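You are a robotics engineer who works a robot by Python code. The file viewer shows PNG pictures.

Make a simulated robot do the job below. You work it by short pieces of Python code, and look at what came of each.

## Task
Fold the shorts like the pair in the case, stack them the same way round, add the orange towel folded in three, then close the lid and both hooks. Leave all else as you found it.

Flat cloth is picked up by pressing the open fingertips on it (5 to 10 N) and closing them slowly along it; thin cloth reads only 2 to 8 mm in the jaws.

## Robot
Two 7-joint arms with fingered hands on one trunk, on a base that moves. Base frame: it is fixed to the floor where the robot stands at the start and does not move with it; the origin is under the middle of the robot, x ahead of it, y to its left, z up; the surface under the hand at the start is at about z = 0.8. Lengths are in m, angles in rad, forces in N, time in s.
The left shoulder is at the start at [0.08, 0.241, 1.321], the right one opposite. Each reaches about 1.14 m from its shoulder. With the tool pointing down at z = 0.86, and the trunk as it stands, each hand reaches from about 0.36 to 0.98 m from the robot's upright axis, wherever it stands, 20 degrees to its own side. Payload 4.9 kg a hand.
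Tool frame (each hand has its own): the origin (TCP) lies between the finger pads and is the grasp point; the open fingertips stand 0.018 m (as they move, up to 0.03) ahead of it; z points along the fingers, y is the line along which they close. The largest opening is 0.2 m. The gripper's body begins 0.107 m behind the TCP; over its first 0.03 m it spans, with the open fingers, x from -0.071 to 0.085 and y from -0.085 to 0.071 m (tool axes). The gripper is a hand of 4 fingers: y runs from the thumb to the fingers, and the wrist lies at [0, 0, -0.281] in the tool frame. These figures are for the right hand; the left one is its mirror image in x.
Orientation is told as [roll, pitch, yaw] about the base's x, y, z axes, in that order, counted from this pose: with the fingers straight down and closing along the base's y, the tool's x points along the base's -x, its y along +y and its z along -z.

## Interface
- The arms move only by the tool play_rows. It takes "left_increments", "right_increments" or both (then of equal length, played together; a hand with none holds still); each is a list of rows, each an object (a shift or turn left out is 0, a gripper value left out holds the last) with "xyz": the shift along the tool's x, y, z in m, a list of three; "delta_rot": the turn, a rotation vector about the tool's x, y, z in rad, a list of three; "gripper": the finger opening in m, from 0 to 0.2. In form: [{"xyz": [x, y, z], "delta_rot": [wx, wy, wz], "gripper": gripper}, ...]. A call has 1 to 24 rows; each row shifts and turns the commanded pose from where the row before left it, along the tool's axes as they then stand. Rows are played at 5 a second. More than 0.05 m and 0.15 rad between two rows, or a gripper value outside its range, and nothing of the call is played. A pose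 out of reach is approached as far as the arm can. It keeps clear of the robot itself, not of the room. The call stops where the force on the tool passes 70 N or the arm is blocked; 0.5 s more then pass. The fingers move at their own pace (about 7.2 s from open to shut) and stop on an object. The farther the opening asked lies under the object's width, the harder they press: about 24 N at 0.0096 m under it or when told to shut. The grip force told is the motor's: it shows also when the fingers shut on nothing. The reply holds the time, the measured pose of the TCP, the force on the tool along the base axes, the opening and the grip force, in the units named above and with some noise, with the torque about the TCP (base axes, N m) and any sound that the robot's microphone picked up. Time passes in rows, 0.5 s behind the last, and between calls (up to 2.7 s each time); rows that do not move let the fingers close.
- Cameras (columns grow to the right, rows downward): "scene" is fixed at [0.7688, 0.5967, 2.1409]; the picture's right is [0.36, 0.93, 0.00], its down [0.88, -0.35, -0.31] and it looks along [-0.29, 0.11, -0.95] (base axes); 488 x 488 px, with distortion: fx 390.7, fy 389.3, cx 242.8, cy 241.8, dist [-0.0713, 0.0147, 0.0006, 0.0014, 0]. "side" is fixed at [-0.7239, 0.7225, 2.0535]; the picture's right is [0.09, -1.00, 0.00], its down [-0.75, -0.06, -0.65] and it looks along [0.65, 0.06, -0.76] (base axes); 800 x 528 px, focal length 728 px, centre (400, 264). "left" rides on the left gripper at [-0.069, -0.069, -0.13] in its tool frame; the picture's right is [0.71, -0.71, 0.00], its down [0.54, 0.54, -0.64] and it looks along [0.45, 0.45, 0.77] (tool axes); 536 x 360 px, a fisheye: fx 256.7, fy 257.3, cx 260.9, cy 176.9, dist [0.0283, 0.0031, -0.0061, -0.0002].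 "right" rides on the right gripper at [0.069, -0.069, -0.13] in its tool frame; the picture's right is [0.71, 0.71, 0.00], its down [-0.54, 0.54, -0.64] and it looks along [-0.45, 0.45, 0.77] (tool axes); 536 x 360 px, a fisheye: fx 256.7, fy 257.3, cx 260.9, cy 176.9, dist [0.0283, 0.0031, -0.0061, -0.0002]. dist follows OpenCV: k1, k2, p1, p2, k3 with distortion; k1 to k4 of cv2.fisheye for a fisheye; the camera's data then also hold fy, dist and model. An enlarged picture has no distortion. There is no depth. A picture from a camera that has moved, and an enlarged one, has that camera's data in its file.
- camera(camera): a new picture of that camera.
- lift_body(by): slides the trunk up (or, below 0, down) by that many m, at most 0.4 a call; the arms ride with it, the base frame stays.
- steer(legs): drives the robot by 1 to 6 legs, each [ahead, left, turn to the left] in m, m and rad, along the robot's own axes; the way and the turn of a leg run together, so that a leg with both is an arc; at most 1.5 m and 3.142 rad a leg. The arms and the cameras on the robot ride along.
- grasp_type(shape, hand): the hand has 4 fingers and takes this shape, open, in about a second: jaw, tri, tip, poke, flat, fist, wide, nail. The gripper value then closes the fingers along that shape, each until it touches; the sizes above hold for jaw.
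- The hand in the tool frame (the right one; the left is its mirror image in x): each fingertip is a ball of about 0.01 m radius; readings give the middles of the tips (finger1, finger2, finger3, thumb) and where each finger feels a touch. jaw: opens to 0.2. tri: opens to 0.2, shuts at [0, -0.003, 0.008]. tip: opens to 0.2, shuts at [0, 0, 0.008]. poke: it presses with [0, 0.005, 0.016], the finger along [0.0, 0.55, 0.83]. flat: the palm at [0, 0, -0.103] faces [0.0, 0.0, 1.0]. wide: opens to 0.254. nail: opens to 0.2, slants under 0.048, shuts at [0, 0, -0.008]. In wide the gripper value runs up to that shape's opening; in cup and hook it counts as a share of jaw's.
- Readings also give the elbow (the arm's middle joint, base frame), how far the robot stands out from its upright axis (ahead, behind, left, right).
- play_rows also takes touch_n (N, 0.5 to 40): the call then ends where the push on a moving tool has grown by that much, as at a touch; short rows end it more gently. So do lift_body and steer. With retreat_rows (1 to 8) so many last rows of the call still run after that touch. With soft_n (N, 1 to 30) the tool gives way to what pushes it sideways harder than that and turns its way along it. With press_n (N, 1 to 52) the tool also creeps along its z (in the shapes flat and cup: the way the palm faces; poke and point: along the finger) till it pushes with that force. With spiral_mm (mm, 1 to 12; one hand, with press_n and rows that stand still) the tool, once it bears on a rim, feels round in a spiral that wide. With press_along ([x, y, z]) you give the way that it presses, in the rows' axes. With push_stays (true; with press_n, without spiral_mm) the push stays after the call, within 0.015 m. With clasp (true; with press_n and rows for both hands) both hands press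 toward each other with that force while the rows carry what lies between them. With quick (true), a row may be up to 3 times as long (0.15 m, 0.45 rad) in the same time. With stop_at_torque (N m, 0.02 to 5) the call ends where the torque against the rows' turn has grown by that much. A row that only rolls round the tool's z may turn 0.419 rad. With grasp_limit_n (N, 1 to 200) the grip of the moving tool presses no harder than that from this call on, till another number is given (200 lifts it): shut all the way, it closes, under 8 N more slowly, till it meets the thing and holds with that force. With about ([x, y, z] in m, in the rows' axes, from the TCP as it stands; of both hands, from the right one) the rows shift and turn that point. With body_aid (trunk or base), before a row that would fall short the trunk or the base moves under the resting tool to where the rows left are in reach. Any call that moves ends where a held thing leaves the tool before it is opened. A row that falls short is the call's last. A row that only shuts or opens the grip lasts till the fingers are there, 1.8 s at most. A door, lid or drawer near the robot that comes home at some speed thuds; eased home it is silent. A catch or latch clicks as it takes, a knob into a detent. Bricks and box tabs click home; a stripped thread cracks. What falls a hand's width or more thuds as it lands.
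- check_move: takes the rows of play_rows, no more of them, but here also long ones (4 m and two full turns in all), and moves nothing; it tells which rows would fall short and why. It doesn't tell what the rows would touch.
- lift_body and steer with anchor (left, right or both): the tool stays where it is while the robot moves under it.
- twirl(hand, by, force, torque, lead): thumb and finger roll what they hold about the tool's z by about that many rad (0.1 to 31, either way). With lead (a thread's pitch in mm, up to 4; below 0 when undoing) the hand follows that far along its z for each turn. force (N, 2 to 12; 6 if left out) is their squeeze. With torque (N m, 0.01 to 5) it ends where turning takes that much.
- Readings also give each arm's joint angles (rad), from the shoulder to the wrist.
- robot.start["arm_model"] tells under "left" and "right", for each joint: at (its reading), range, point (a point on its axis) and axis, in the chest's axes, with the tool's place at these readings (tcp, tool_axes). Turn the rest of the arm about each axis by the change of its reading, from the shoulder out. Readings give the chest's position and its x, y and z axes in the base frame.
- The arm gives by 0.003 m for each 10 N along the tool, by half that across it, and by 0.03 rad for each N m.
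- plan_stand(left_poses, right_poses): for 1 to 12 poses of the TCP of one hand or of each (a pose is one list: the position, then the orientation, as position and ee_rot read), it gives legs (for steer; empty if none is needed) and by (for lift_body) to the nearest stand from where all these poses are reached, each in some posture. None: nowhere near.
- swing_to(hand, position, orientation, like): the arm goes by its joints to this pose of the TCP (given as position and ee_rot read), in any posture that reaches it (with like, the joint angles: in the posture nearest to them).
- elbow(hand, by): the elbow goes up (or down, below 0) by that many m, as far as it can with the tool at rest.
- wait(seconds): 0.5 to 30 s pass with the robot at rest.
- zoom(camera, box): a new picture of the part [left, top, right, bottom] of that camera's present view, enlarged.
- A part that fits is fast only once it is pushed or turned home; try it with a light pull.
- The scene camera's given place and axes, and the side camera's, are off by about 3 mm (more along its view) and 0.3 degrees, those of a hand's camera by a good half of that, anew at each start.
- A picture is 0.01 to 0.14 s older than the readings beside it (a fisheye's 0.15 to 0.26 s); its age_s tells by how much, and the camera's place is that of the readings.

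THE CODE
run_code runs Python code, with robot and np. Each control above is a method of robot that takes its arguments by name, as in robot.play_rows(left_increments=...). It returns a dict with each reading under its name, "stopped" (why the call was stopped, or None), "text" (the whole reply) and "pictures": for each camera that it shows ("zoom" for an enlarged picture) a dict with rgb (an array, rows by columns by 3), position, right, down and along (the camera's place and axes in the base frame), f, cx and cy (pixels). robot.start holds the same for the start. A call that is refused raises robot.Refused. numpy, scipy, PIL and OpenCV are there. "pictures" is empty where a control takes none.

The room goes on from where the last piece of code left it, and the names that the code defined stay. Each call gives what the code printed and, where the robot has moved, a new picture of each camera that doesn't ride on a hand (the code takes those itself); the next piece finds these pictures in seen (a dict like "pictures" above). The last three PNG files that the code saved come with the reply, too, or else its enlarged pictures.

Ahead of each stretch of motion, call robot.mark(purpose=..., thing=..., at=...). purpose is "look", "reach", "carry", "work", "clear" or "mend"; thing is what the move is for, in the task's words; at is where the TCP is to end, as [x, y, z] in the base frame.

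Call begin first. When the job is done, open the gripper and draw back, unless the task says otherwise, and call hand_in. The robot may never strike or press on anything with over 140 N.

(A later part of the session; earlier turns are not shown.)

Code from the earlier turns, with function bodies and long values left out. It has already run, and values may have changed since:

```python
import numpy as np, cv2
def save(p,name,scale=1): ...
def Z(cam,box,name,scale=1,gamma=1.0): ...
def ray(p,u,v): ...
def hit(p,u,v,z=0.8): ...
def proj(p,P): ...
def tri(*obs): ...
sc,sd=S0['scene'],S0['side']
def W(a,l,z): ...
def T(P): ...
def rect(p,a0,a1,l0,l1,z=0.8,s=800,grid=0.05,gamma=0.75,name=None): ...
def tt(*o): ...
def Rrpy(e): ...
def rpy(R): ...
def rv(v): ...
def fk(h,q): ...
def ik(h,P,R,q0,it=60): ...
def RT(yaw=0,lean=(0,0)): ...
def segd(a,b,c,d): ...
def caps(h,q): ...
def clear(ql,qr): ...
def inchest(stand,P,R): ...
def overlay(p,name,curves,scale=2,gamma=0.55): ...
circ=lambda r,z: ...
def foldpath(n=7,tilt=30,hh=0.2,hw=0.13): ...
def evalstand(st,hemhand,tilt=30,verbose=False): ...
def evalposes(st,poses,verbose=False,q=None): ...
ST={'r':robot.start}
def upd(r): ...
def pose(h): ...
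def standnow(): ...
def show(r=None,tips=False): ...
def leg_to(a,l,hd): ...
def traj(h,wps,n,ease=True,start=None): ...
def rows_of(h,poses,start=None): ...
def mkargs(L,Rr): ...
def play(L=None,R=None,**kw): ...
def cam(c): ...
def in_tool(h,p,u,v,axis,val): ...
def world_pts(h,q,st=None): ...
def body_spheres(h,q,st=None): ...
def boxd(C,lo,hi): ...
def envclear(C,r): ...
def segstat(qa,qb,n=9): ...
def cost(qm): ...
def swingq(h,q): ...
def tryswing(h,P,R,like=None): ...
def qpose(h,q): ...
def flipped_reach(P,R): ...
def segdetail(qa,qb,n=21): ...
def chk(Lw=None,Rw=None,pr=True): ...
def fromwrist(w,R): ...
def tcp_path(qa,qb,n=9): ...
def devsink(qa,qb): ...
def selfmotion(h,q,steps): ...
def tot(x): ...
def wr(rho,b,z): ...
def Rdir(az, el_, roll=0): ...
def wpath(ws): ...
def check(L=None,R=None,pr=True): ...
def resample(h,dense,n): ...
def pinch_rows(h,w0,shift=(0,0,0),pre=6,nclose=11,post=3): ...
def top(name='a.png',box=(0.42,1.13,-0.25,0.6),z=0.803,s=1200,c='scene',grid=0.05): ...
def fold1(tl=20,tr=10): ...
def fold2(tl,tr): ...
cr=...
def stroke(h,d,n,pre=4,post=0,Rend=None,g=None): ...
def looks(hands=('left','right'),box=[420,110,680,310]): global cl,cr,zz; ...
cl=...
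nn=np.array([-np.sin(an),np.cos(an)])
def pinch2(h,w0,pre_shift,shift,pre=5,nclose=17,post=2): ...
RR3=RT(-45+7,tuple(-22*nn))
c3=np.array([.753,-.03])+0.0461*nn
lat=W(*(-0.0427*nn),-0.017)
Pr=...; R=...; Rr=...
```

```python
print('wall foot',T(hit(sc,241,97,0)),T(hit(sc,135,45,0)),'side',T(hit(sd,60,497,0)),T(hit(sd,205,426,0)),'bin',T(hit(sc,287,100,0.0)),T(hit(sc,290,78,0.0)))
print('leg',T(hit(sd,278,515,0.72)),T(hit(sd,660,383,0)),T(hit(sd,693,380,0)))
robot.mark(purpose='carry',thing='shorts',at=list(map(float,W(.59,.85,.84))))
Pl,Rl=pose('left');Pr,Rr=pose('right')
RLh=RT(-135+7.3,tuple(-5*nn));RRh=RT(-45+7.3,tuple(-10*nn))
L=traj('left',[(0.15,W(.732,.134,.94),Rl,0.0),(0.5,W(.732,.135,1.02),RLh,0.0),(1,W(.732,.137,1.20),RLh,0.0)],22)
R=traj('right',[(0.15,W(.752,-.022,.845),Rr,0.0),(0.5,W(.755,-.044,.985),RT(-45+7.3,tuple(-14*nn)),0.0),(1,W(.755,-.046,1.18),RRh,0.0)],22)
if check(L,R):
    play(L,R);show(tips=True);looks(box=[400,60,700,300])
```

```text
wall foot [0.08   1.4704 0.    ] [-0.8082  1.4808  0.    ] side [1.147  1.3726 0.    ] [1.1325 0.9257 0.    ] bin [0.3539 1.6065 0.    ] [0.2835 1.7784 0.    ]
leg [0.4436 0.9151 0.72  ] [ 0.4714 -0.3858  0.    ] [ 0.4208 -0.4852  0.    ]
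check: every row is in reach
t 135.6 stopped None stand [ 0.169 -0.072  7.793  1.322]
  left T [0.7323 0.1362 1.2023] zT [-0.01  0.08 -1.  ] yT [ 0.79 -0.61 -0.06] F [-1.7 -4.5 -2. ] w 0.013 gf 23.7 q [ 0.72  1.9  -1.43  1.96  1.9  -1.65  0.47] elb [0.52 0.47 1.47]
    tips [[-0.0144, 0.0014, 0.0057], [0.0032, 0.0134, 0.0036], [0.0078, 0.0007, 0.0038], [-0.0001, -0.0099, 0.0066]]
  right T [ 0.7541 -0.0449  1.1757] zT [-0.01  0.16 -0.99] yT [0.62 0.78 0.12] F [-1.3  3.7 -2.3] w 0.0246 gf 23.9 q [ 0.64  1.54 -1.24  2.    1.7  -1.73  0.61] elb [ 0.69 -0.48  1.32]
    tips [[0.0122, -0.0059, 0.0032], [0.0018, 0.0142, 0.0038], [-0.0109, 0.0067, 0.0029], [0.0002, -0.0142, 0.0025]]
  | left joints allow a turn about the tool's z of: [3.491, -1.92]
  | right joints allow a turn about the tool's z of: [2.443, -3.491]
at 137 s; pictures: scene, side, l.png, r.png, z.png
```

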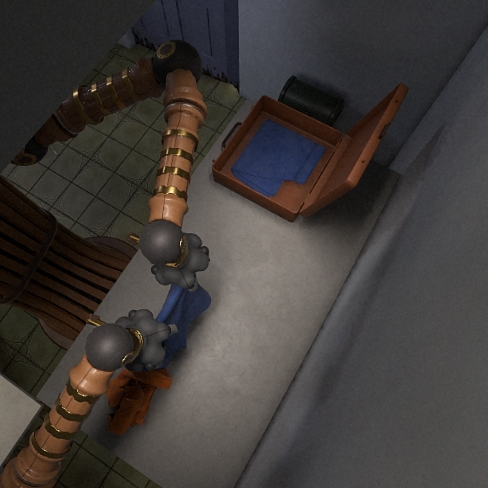

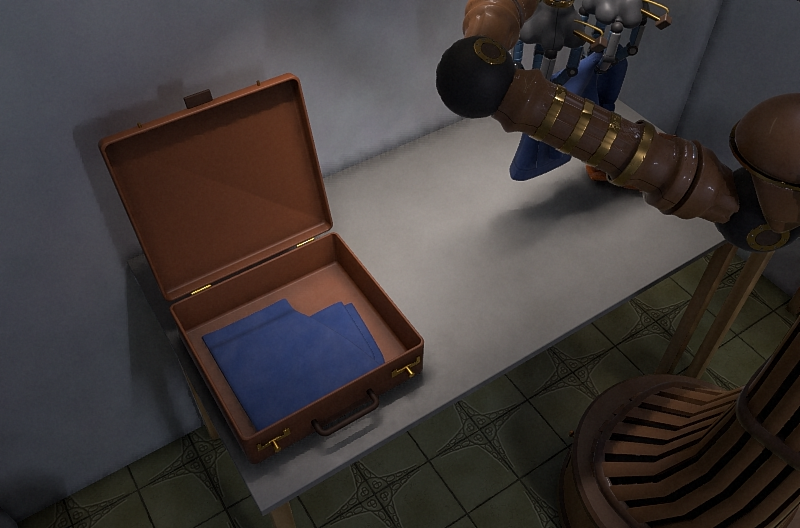

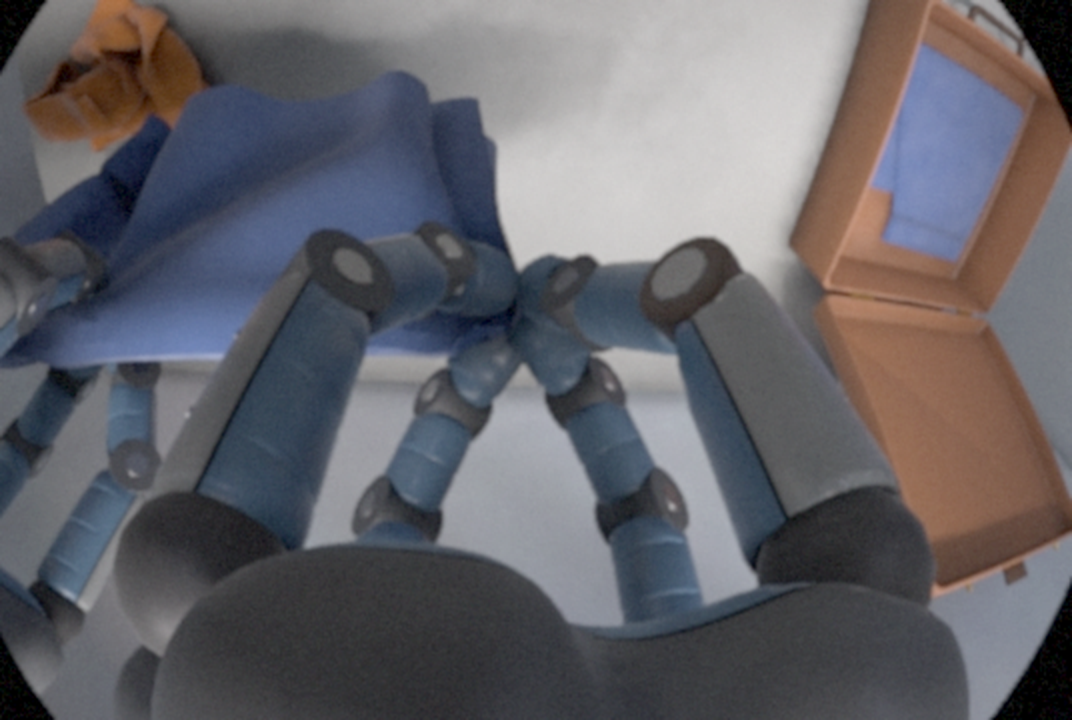

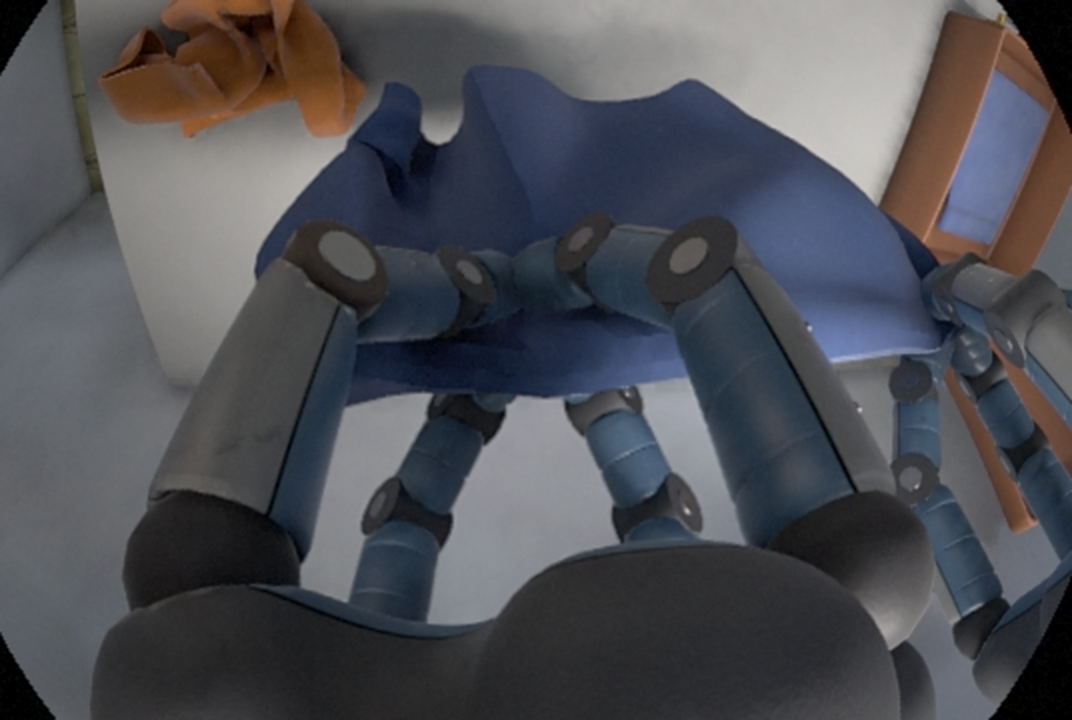

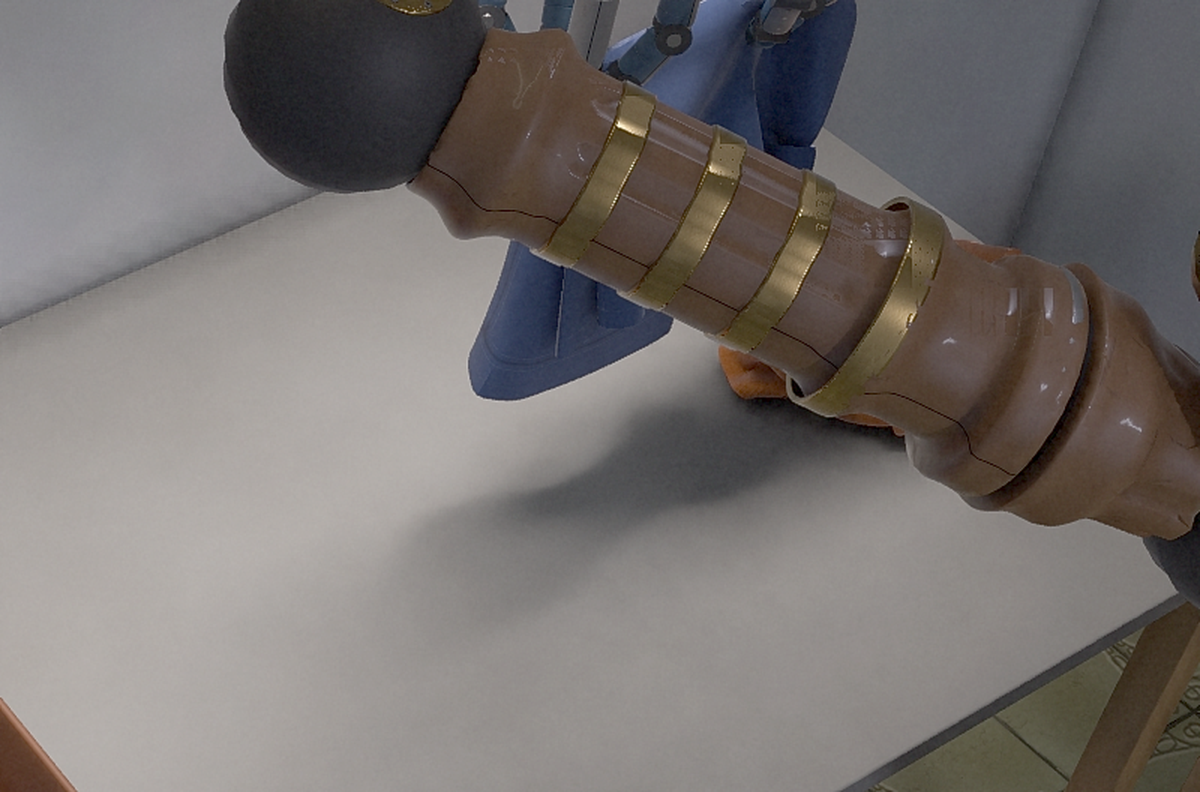

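```python
upd(robot.steer(legs=[leg_to(0.15,0.68,0)]));show();looks(box=[150,60,520,400])
```

```text
t 141.5 stopped None stand [0.143 0.661 0.459 1.322]
  left T [0.7313 0.7963 1.2027] zT [-0.    0.09 -1.  ] yT [ 0.71 -0.7  -0.06] F [-2.1 -4.4 -1.6] w 0.013 gf 24.1 q [ 0.71  1.9  -1.44  1.96  1.9  -1.65  0.47] elb [0.56 1.15 1.47]
  right T [0.7294 0.6138 1.1757] zT [ 0.01  0.16 -0.99] yT [0.71 0.69 0.12] F [-1.   4.9 -1.9] w 0.0246 gf 23.7 q [ 0.64  1.54 -1.24  2.    1.7  -1.73  0.61] elb [0.61 0.19 1.32]
at 142 s; pictures: scene, side, l.png, r.png, z.png
```

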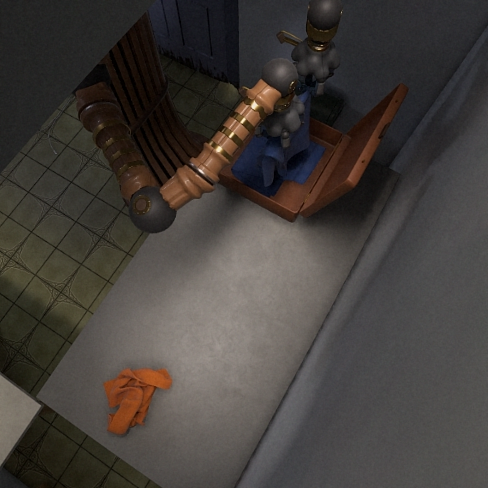

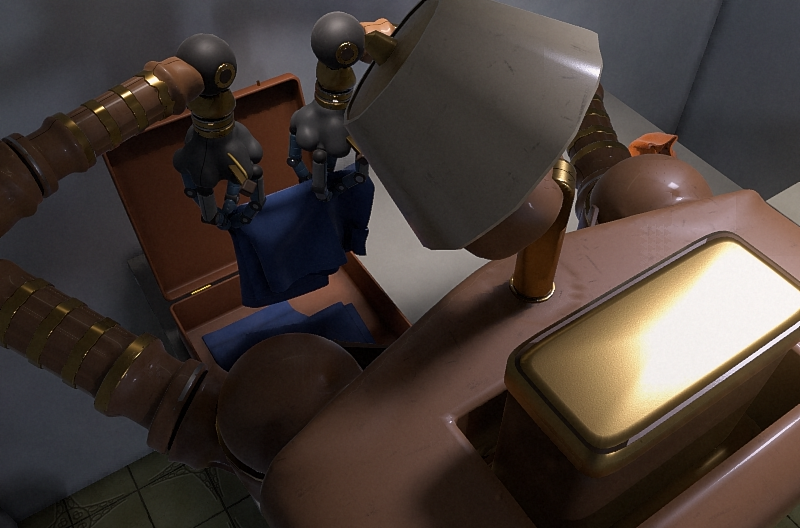

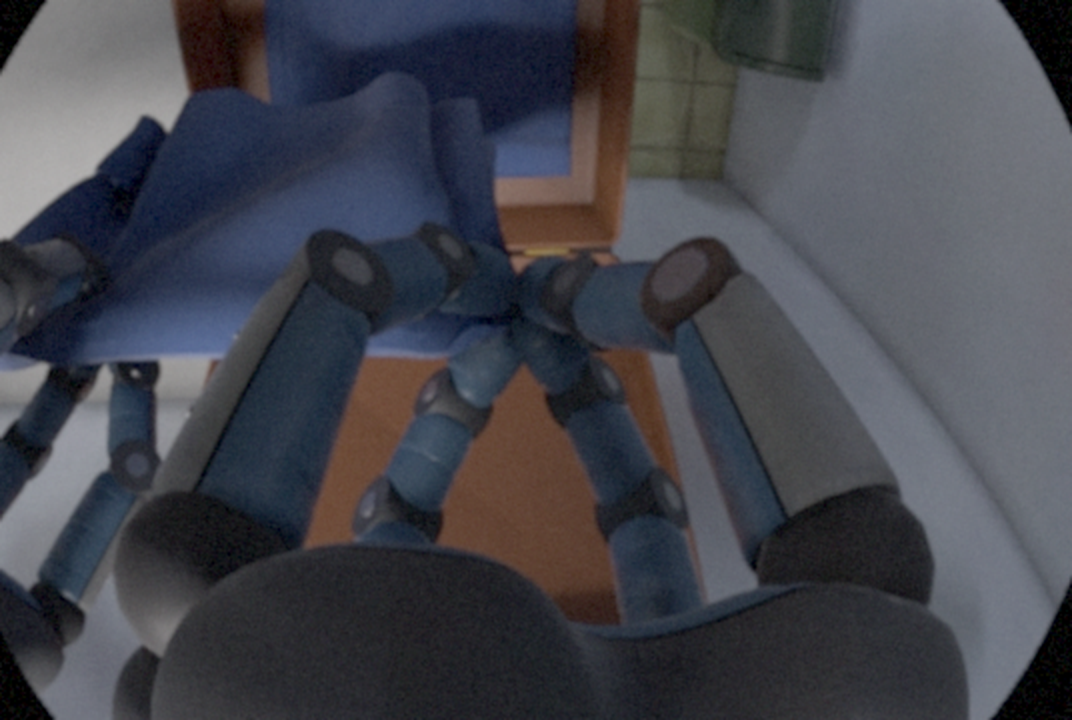

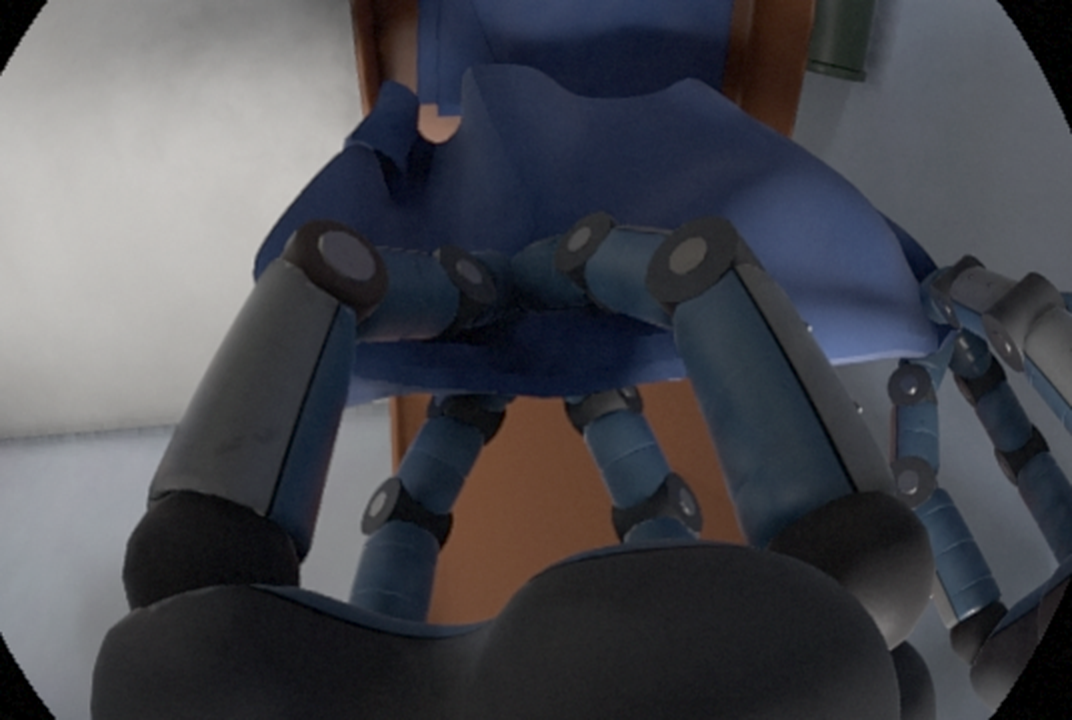

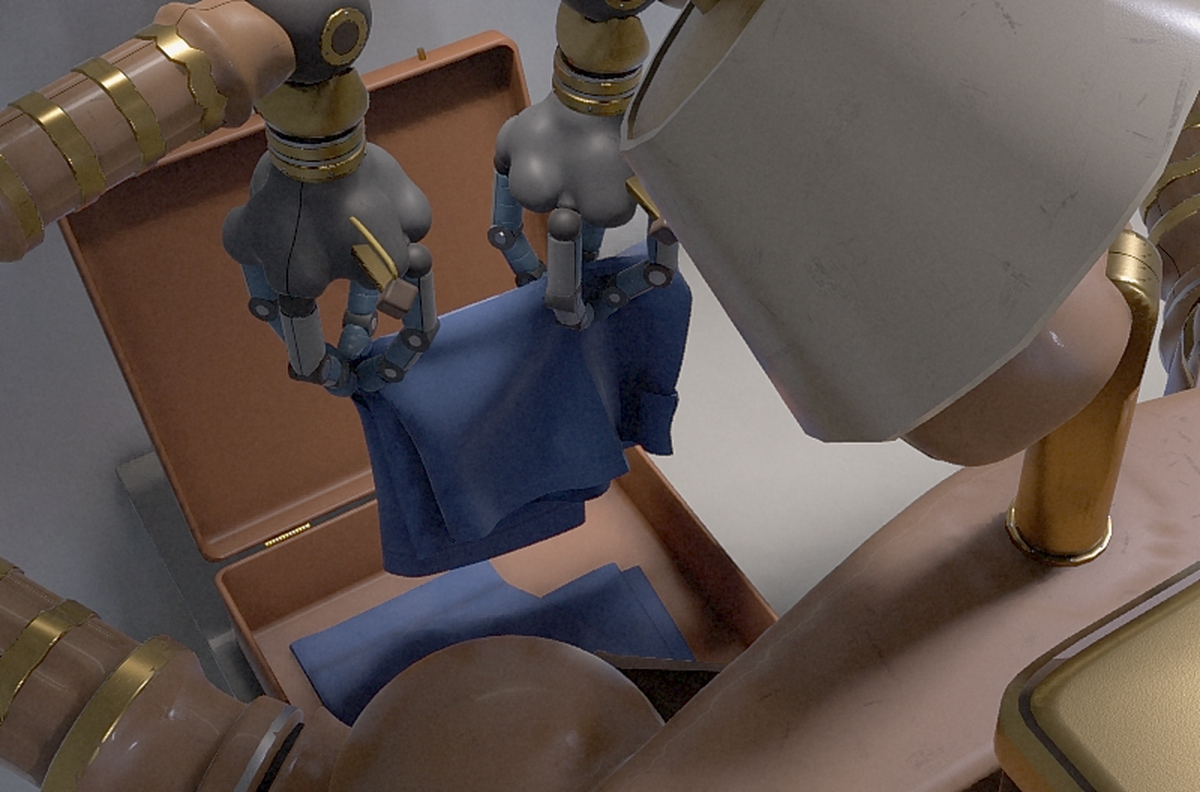

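```python
zs_=Z('scene',[235,70,345,200],'a.png',2,0.45)
zd_=Z('side',[215,160,395,320],'b.png',1.5,0.45)
```

```text
at 142 s; pictures: a.png, b.png
```

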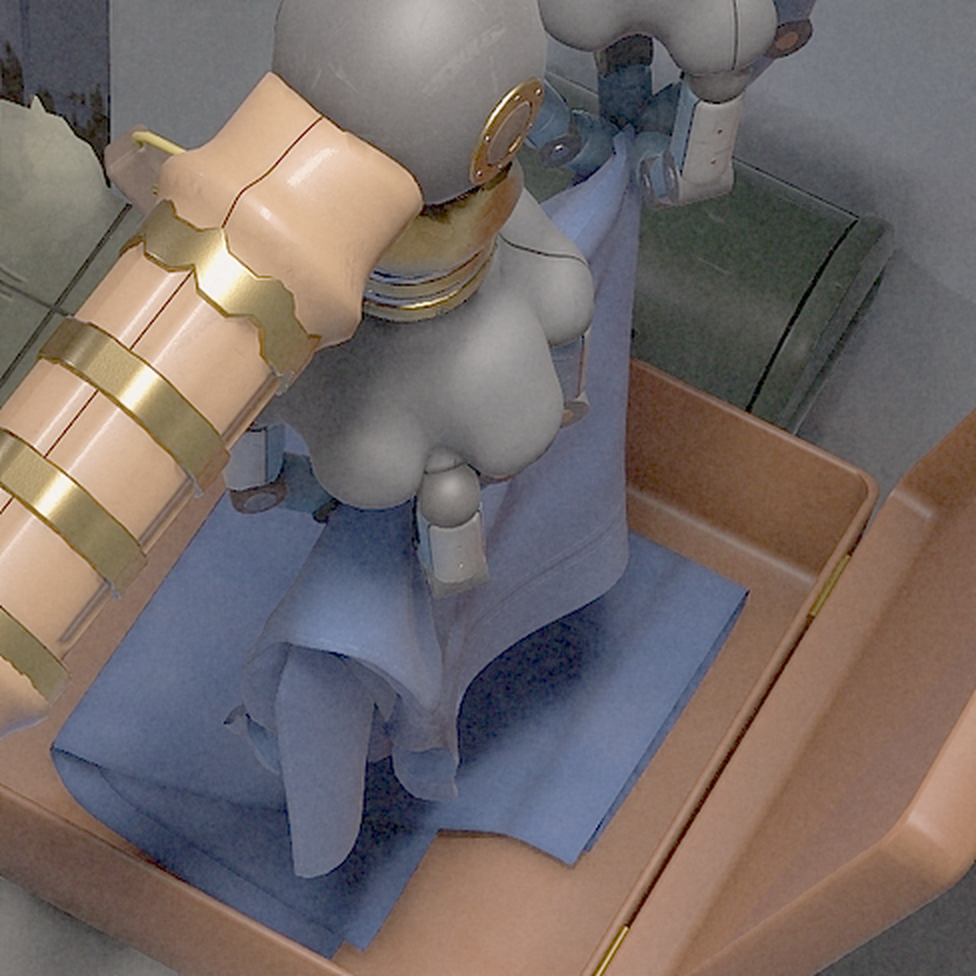

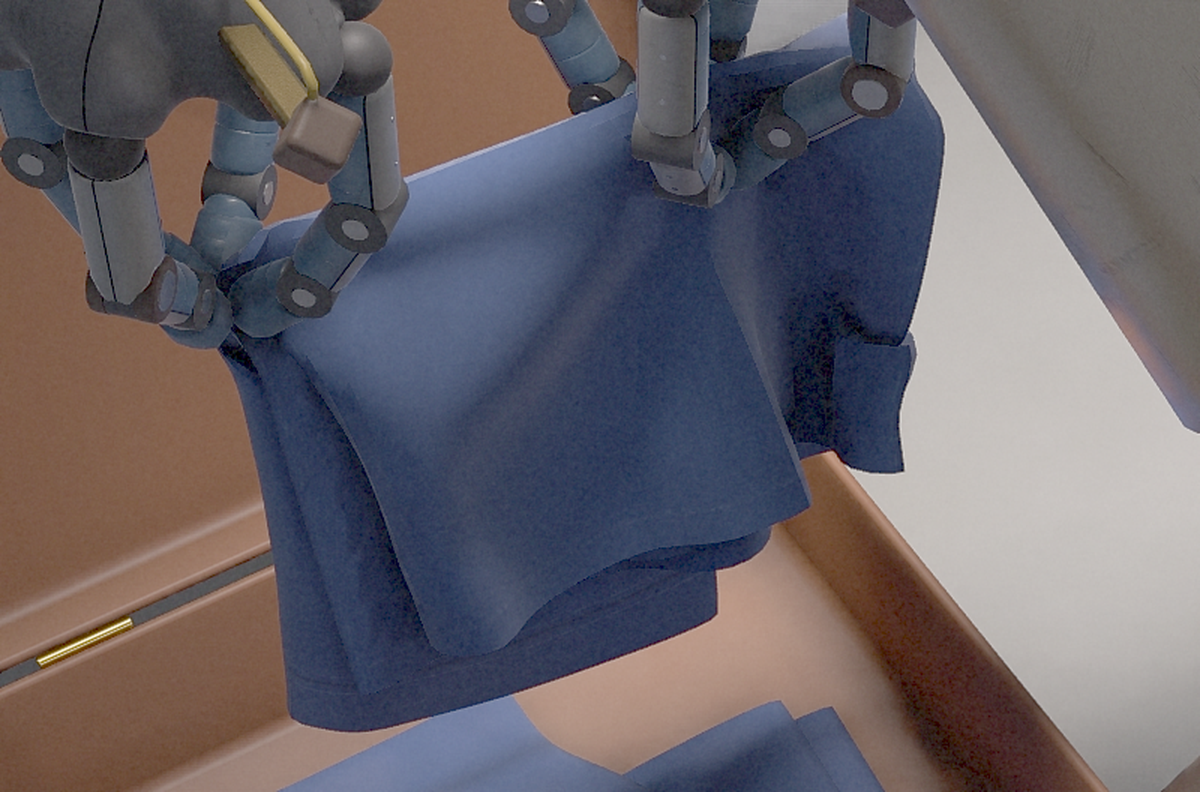

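```python
print('waist left',tt((zs_,625/2,575/2),(zd_,295/1.5,720/1.5)))
print('hem outer top leg',tt((zd_,903/1.5,471/1.5),(cr,390/2,85/2)))
print('hem wave',tt((zd_,808/1.5,505/1.5),(cr,470/2,68/2)), tt((zd_,808/1.5,505/1.5),(cl,200/2,92/2)))
print('hem inner top',tt((zd_,470/1.5,655/1.5),(cl,405/2,73/2)))
print('hem inner bottom',tt((zd_,365/1.5,693/1.5),(cl,476/2,99/2)))
def plane_hit(p,u,v,axis,val):
    o,d=ray(p,u,v);o=T(o);d=T(d);return (o+d*(val-o[axis])/d[axis]).round(3)
print('waist right',plane_hit(zd_,717/1.5,612/1.5,0,0.76),plane_hit(zs_,456/2,795/2,2,0.945),'outer',plane_hit(zs_,300/2,875/2,2,1.0),plane_hit(zs_,300/2,875/2,2,1.05))
```

```text
waist left (array([0.7837, 0.7938, 0.9025]), array([0.0019, 0.0019]))
hem outer top leg (array([0.6796, 0.5696, 1.0159]), array([0.001, 0.001]))
hem wave (array([0.6727, 0.6132, 1.0298]), array([0.0005, 0.0005])) (array([0.6705, 0.617 , 1.0309]), array([0.0029, 0.0029]))
hem inner top (array([0.6785, 0.7491, 1.0274]), array([0.0035, 0.0035]))
hem inner bottom (array([0.7011, 0.7865, 1.0049]), array([0.0012, 0.0012]))
waist right [0.76  0.617 0.879] [0.776 0.62  0.945] outer [0.745 0.522 1.   ] [0.755 0.499 1.05 ]
at 142 s; pictures: none, as the robot has not moved
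```

```python
Pl,_=pose('left');Pr,_=pose('right')
cv=[]
for P in(Pl,Pr):
    cv.append(([P,P-np.array([0,0,.35])],(255,255,0)))
    for l in(0.2,0.25,0.3): cv.append(([P-np.array([0,0,l])],(255,0,0)))
overlay(zs_,'a.png',cv,2,0.45);overlay(zd_,'b.png',cv,1.5,0.45)
for z in(0.9,0.92,0.94,0.96): print(z,plane_hit(zs_,622/2,578/2,2,z),plane_hit(zd_,300/1.5,722/1.5,2,z),plane_hit(zd_,350/1.5,731/1.5,2,z),'|',plane_hit(zs_,456/2,795/2,2,z),plane_hit(zd_,717/1.5,612/1.5,2,z))
```

```text
0.9 [0.782 0.791 0.9  ] [0.785 0.793 0.9  ] [0.77  0.778 0.9  ] | [0.769 0.643 0.9  ] [0.744 0.624 0.9  ]
0.92 [0.785 0.779 0.92 ] [0.77  0.797 0.92 ] [0.755 0.782 0.92 ] | [0.772 0.633 0.92 ] [0.729 0.631 0.92 ]
0.94 [0.788 0.766 0.94 ] [0.754 0.801 0.94 ] [0.739 0.787 0.94 ] | [0.776 0.623 0.94 ] [0.714 0.637 0.94 ]
0.96 [0.791 0.753 0.96 ] [0.738 0.805 0.96 ] [0.724 0.791 0.96 ] | [0.779 0.612 0.96 ] [0.699 0.644 0.96 ]
at 142 s; pictures: a.png, b.png
```

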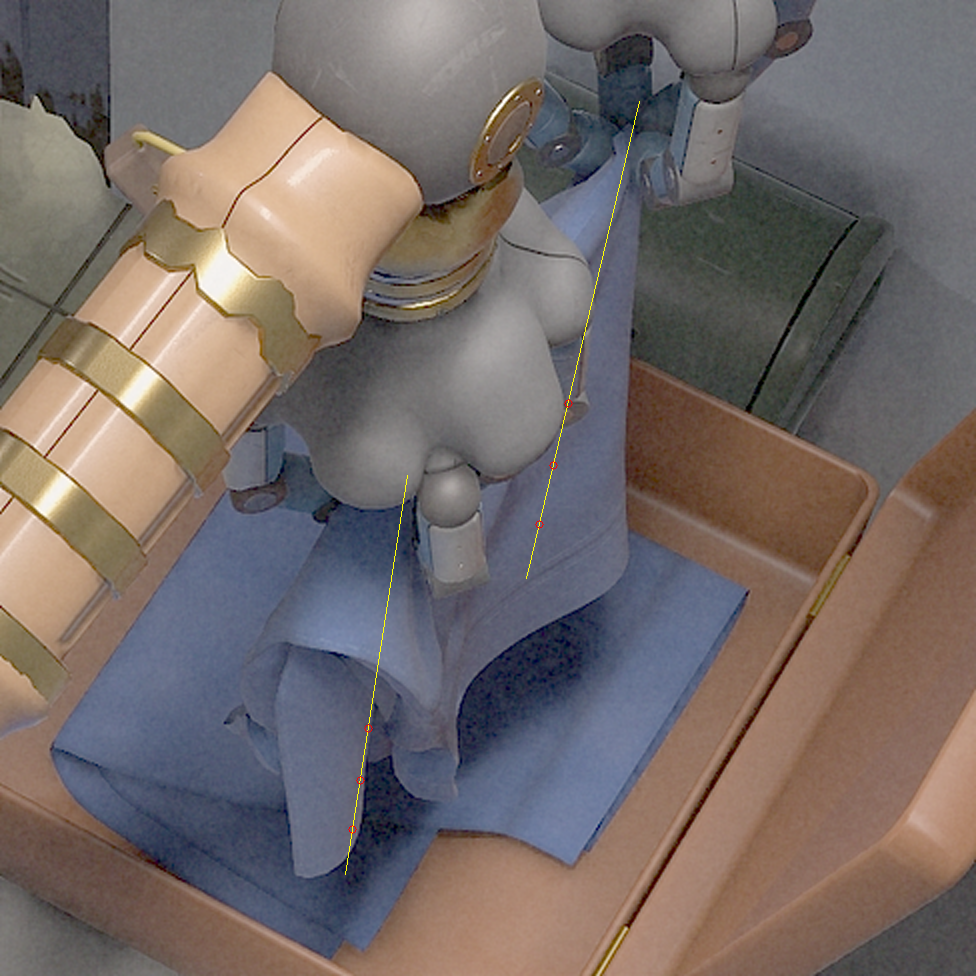

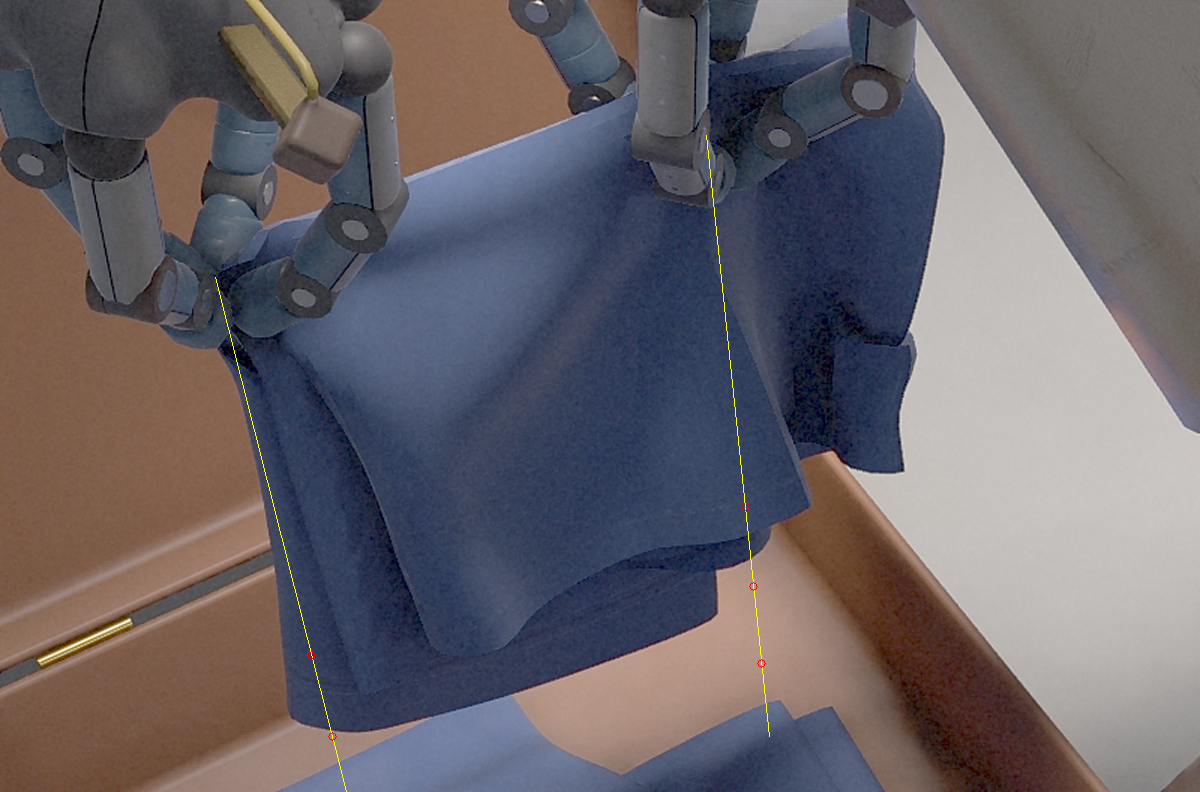

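```python
robot.mark(purpose='carry',thing='shorts',at=list(map(float,W(.60,.858,.845))))
def both(a,z,la,ll=-10,l0=.858): return (W(a,l0,z),RT(-135,(la,ll+3))),(W(a,l0-.181,z-.022),RT(-45,(la,ll-2)))
def bpath(ws,n,ease=True):
    Lw=[(w[0],*both(*w[1:])[0],0.0) for w in ws];Rw=[(w[0],*both(*w[1:])[1],0.0) for w in ws]
    return traj('left',Lw,n,ease),traj('right',Rw,n,ease)
L,R=bpath([(1,.815,1.19,-32)],14)
if check(L,R):
    play(L,R);show()
    zs_=Z('scene',[250,75,360,205],'a.png',2,0.45)
    zd_=Z('side',[165,140,385,340],'b.png',1.5,0.45)
    cr=cam('right');cl=cam('left');save((255*(cr['rgb']/255.)**0.55).astype(np.uint8),'r.png',2)
```

```text
check: every row is in reach
t 145.5 stopped None stand [0.143 0.662 0.459 1.325]
  left T [0.815  0.8594 1.1898] zT [ 0.53  0.11 -0.84] yT [ 0.62 -0.73  0.29] F [-1.7 -1.6  0.4] w 0.013 gf 23.4 q [ 0.89  1.84 -1.46  2.21  1.27 -1.48  0.58] elb [0.52 1.22 1.45]
  right T [0.815  0.6793 1.1683] zT [ 0.53  0.2  -0.83] yT [0.56 0.65 0.51] F [-0.2  3.  -1.6] w 0.0244 gf 23.9 q [ 0.58  1.55 -1.37  2.14  1.1  -1.53  0.75] elb [0.62 0.22 1.32]
  | left joints allow a turn about the tool's z of: [2.618, -2.618]
  | right joints allow a turn about the tool's z of: [2.618, -3.84]
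at 146 s; pictures: scene, side, a.png, b.png, r.png
```

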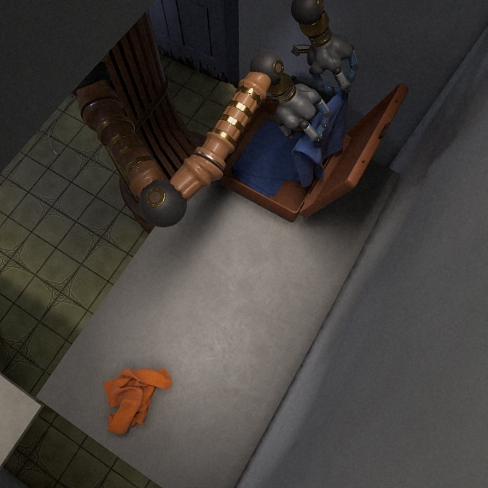

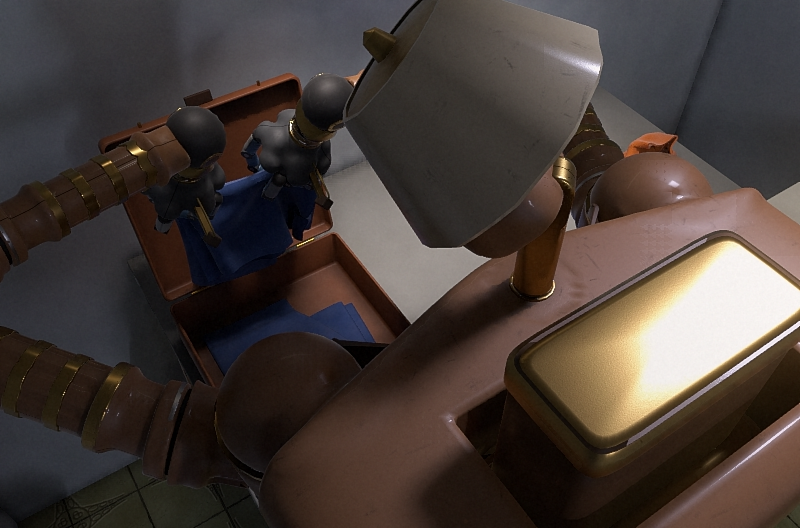

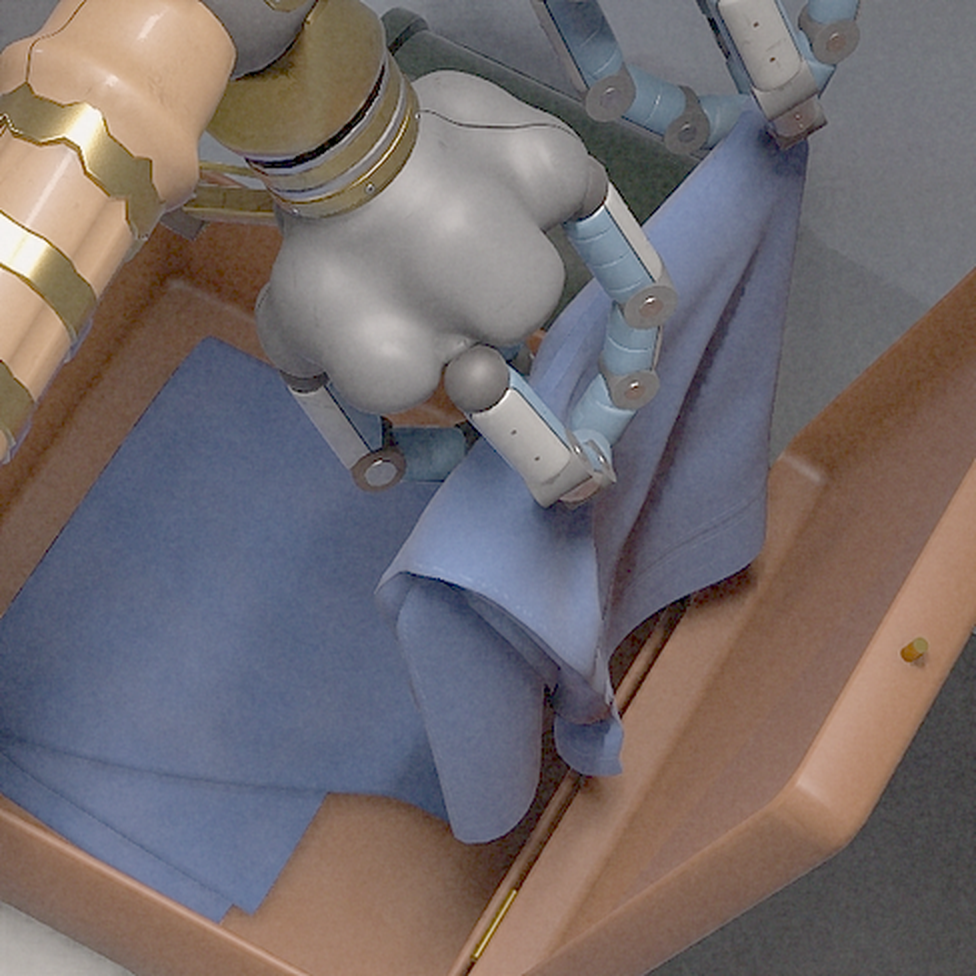

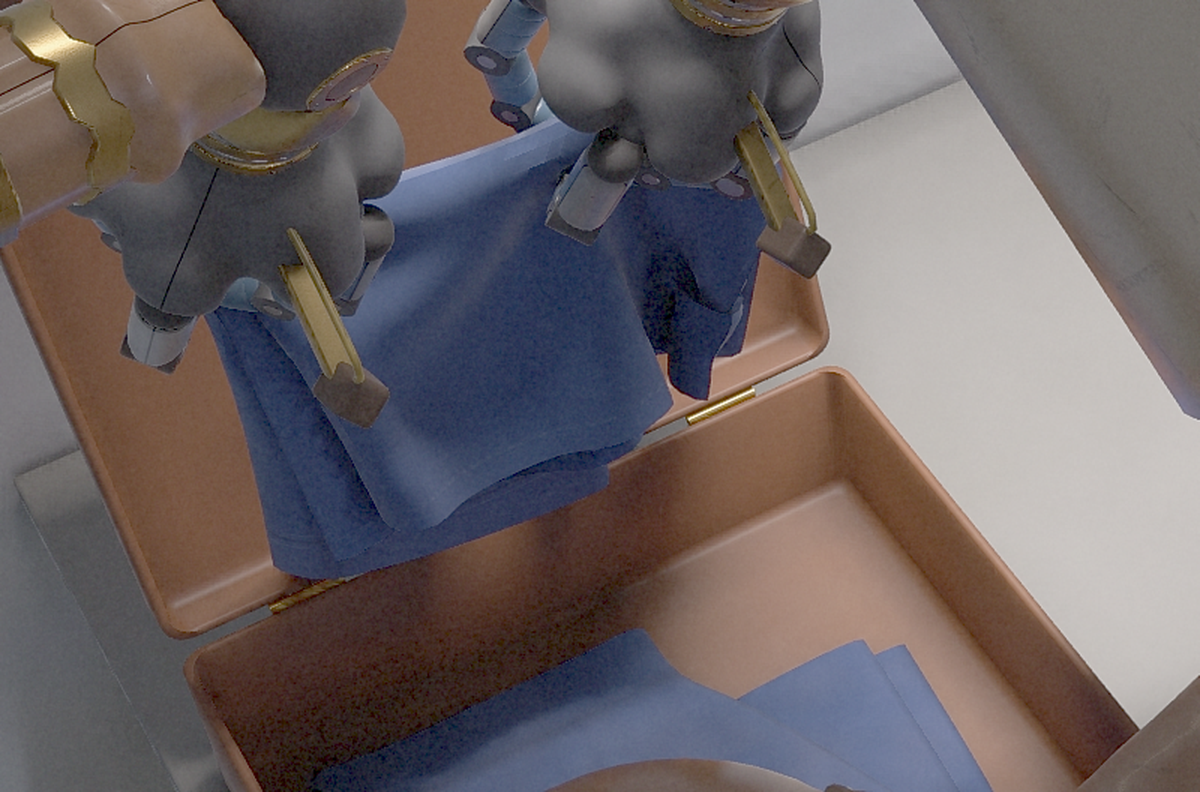

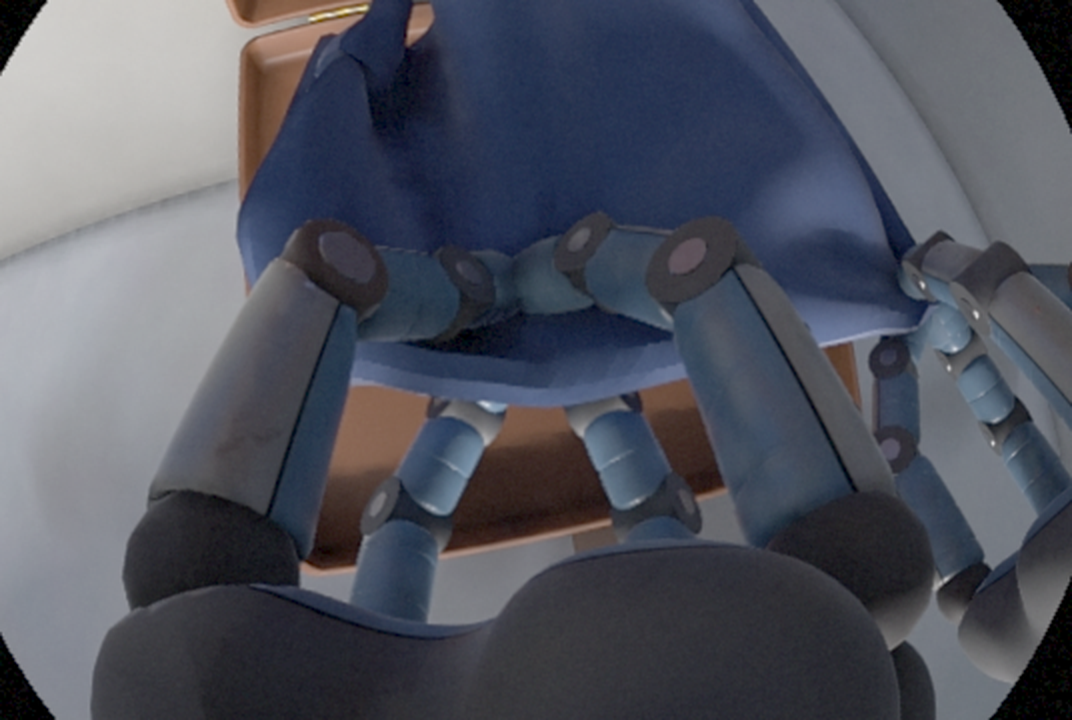

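```python
import inspect
show()
```

```text
t 145.5 stopped None stand [0.143 0.662 0.459 1.325]
  left T [0.815  0.8594 1.1898] zT [ 0.53  0.11 -0.84] yT [ 0.62 -0.73  0.29] F [-1.7 -1.6  0.4] w 0.013 gf 23.4 q [ 0.89  1.84 -1.46  2.21  1.27 -1.48  0.58] elb [0.52 1.22 1.45]
  right T [0.815  0.6793 1.1683] zT [ 0.53  0.2  -0.83] yT [0.56 0.65 0.51] F [-0.2  3.  -1.6] w 0.0244 gf 23.9 q [ 0.58  1.55 -1.37  2.14  1.1  -1.53  0.75] elb [0.62 0.22 1.32]
  | left joints allow a turn about the tool's z of: [2.618, -2.618]
  | right joints allow a turn about the tool's z of: [2.618, -3.84]
at 146 s; pictures: none, as the robot has not moved
```

```python
sc=cam('scene'); sd=cam('side')
save(sc['rgb'],'a.png',2)
Z('side',[250,60,560,300],'b.png',1.5,0.6)
p=top('c.png',box=(0.40,1.13,0.40,1.0),z=0.85,s=1200)
```

```text
at 146 s; pictures: a.png, b.png, c.png
```

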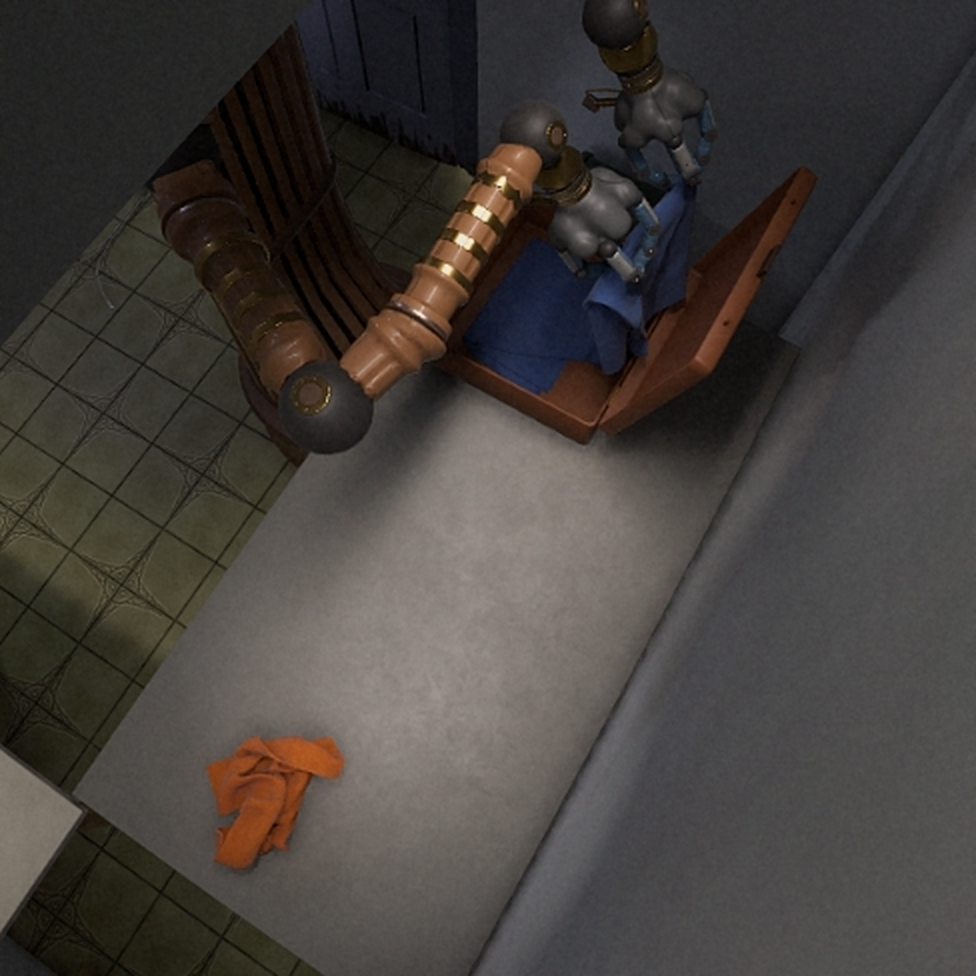

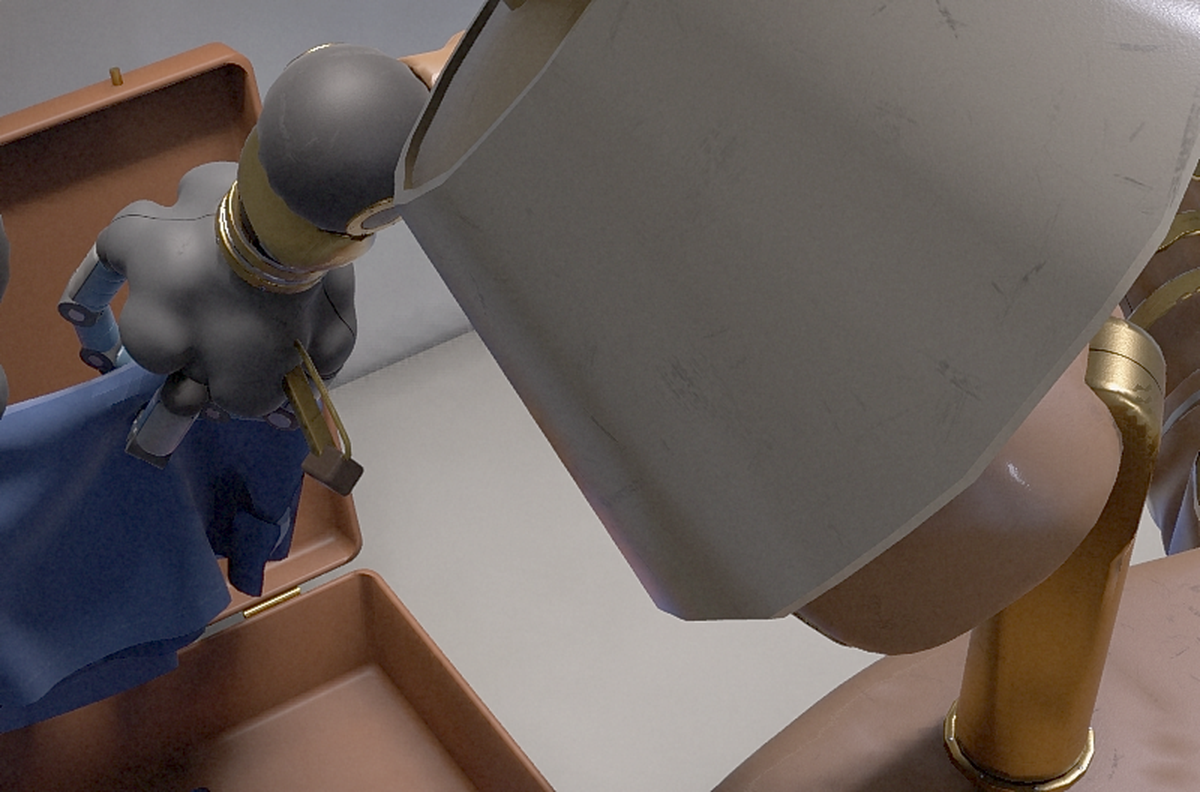

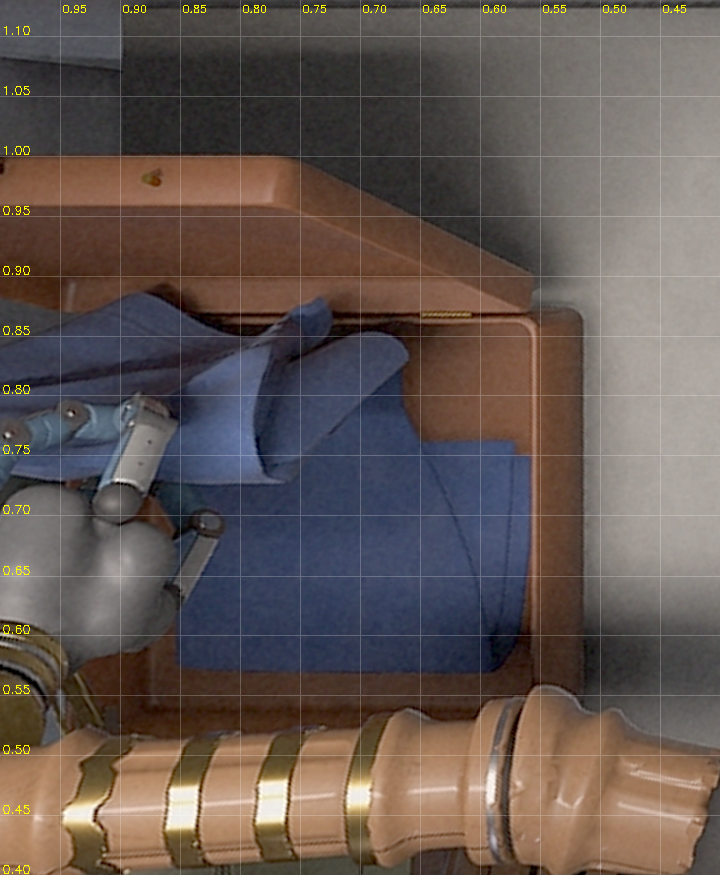

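```python
looks(box=None)
zz=Z('scene',[220,60,400,240],'z.png',1.2,0.6)
```

```text
at 146 s; pictures: l.png, r.png, z.png
```

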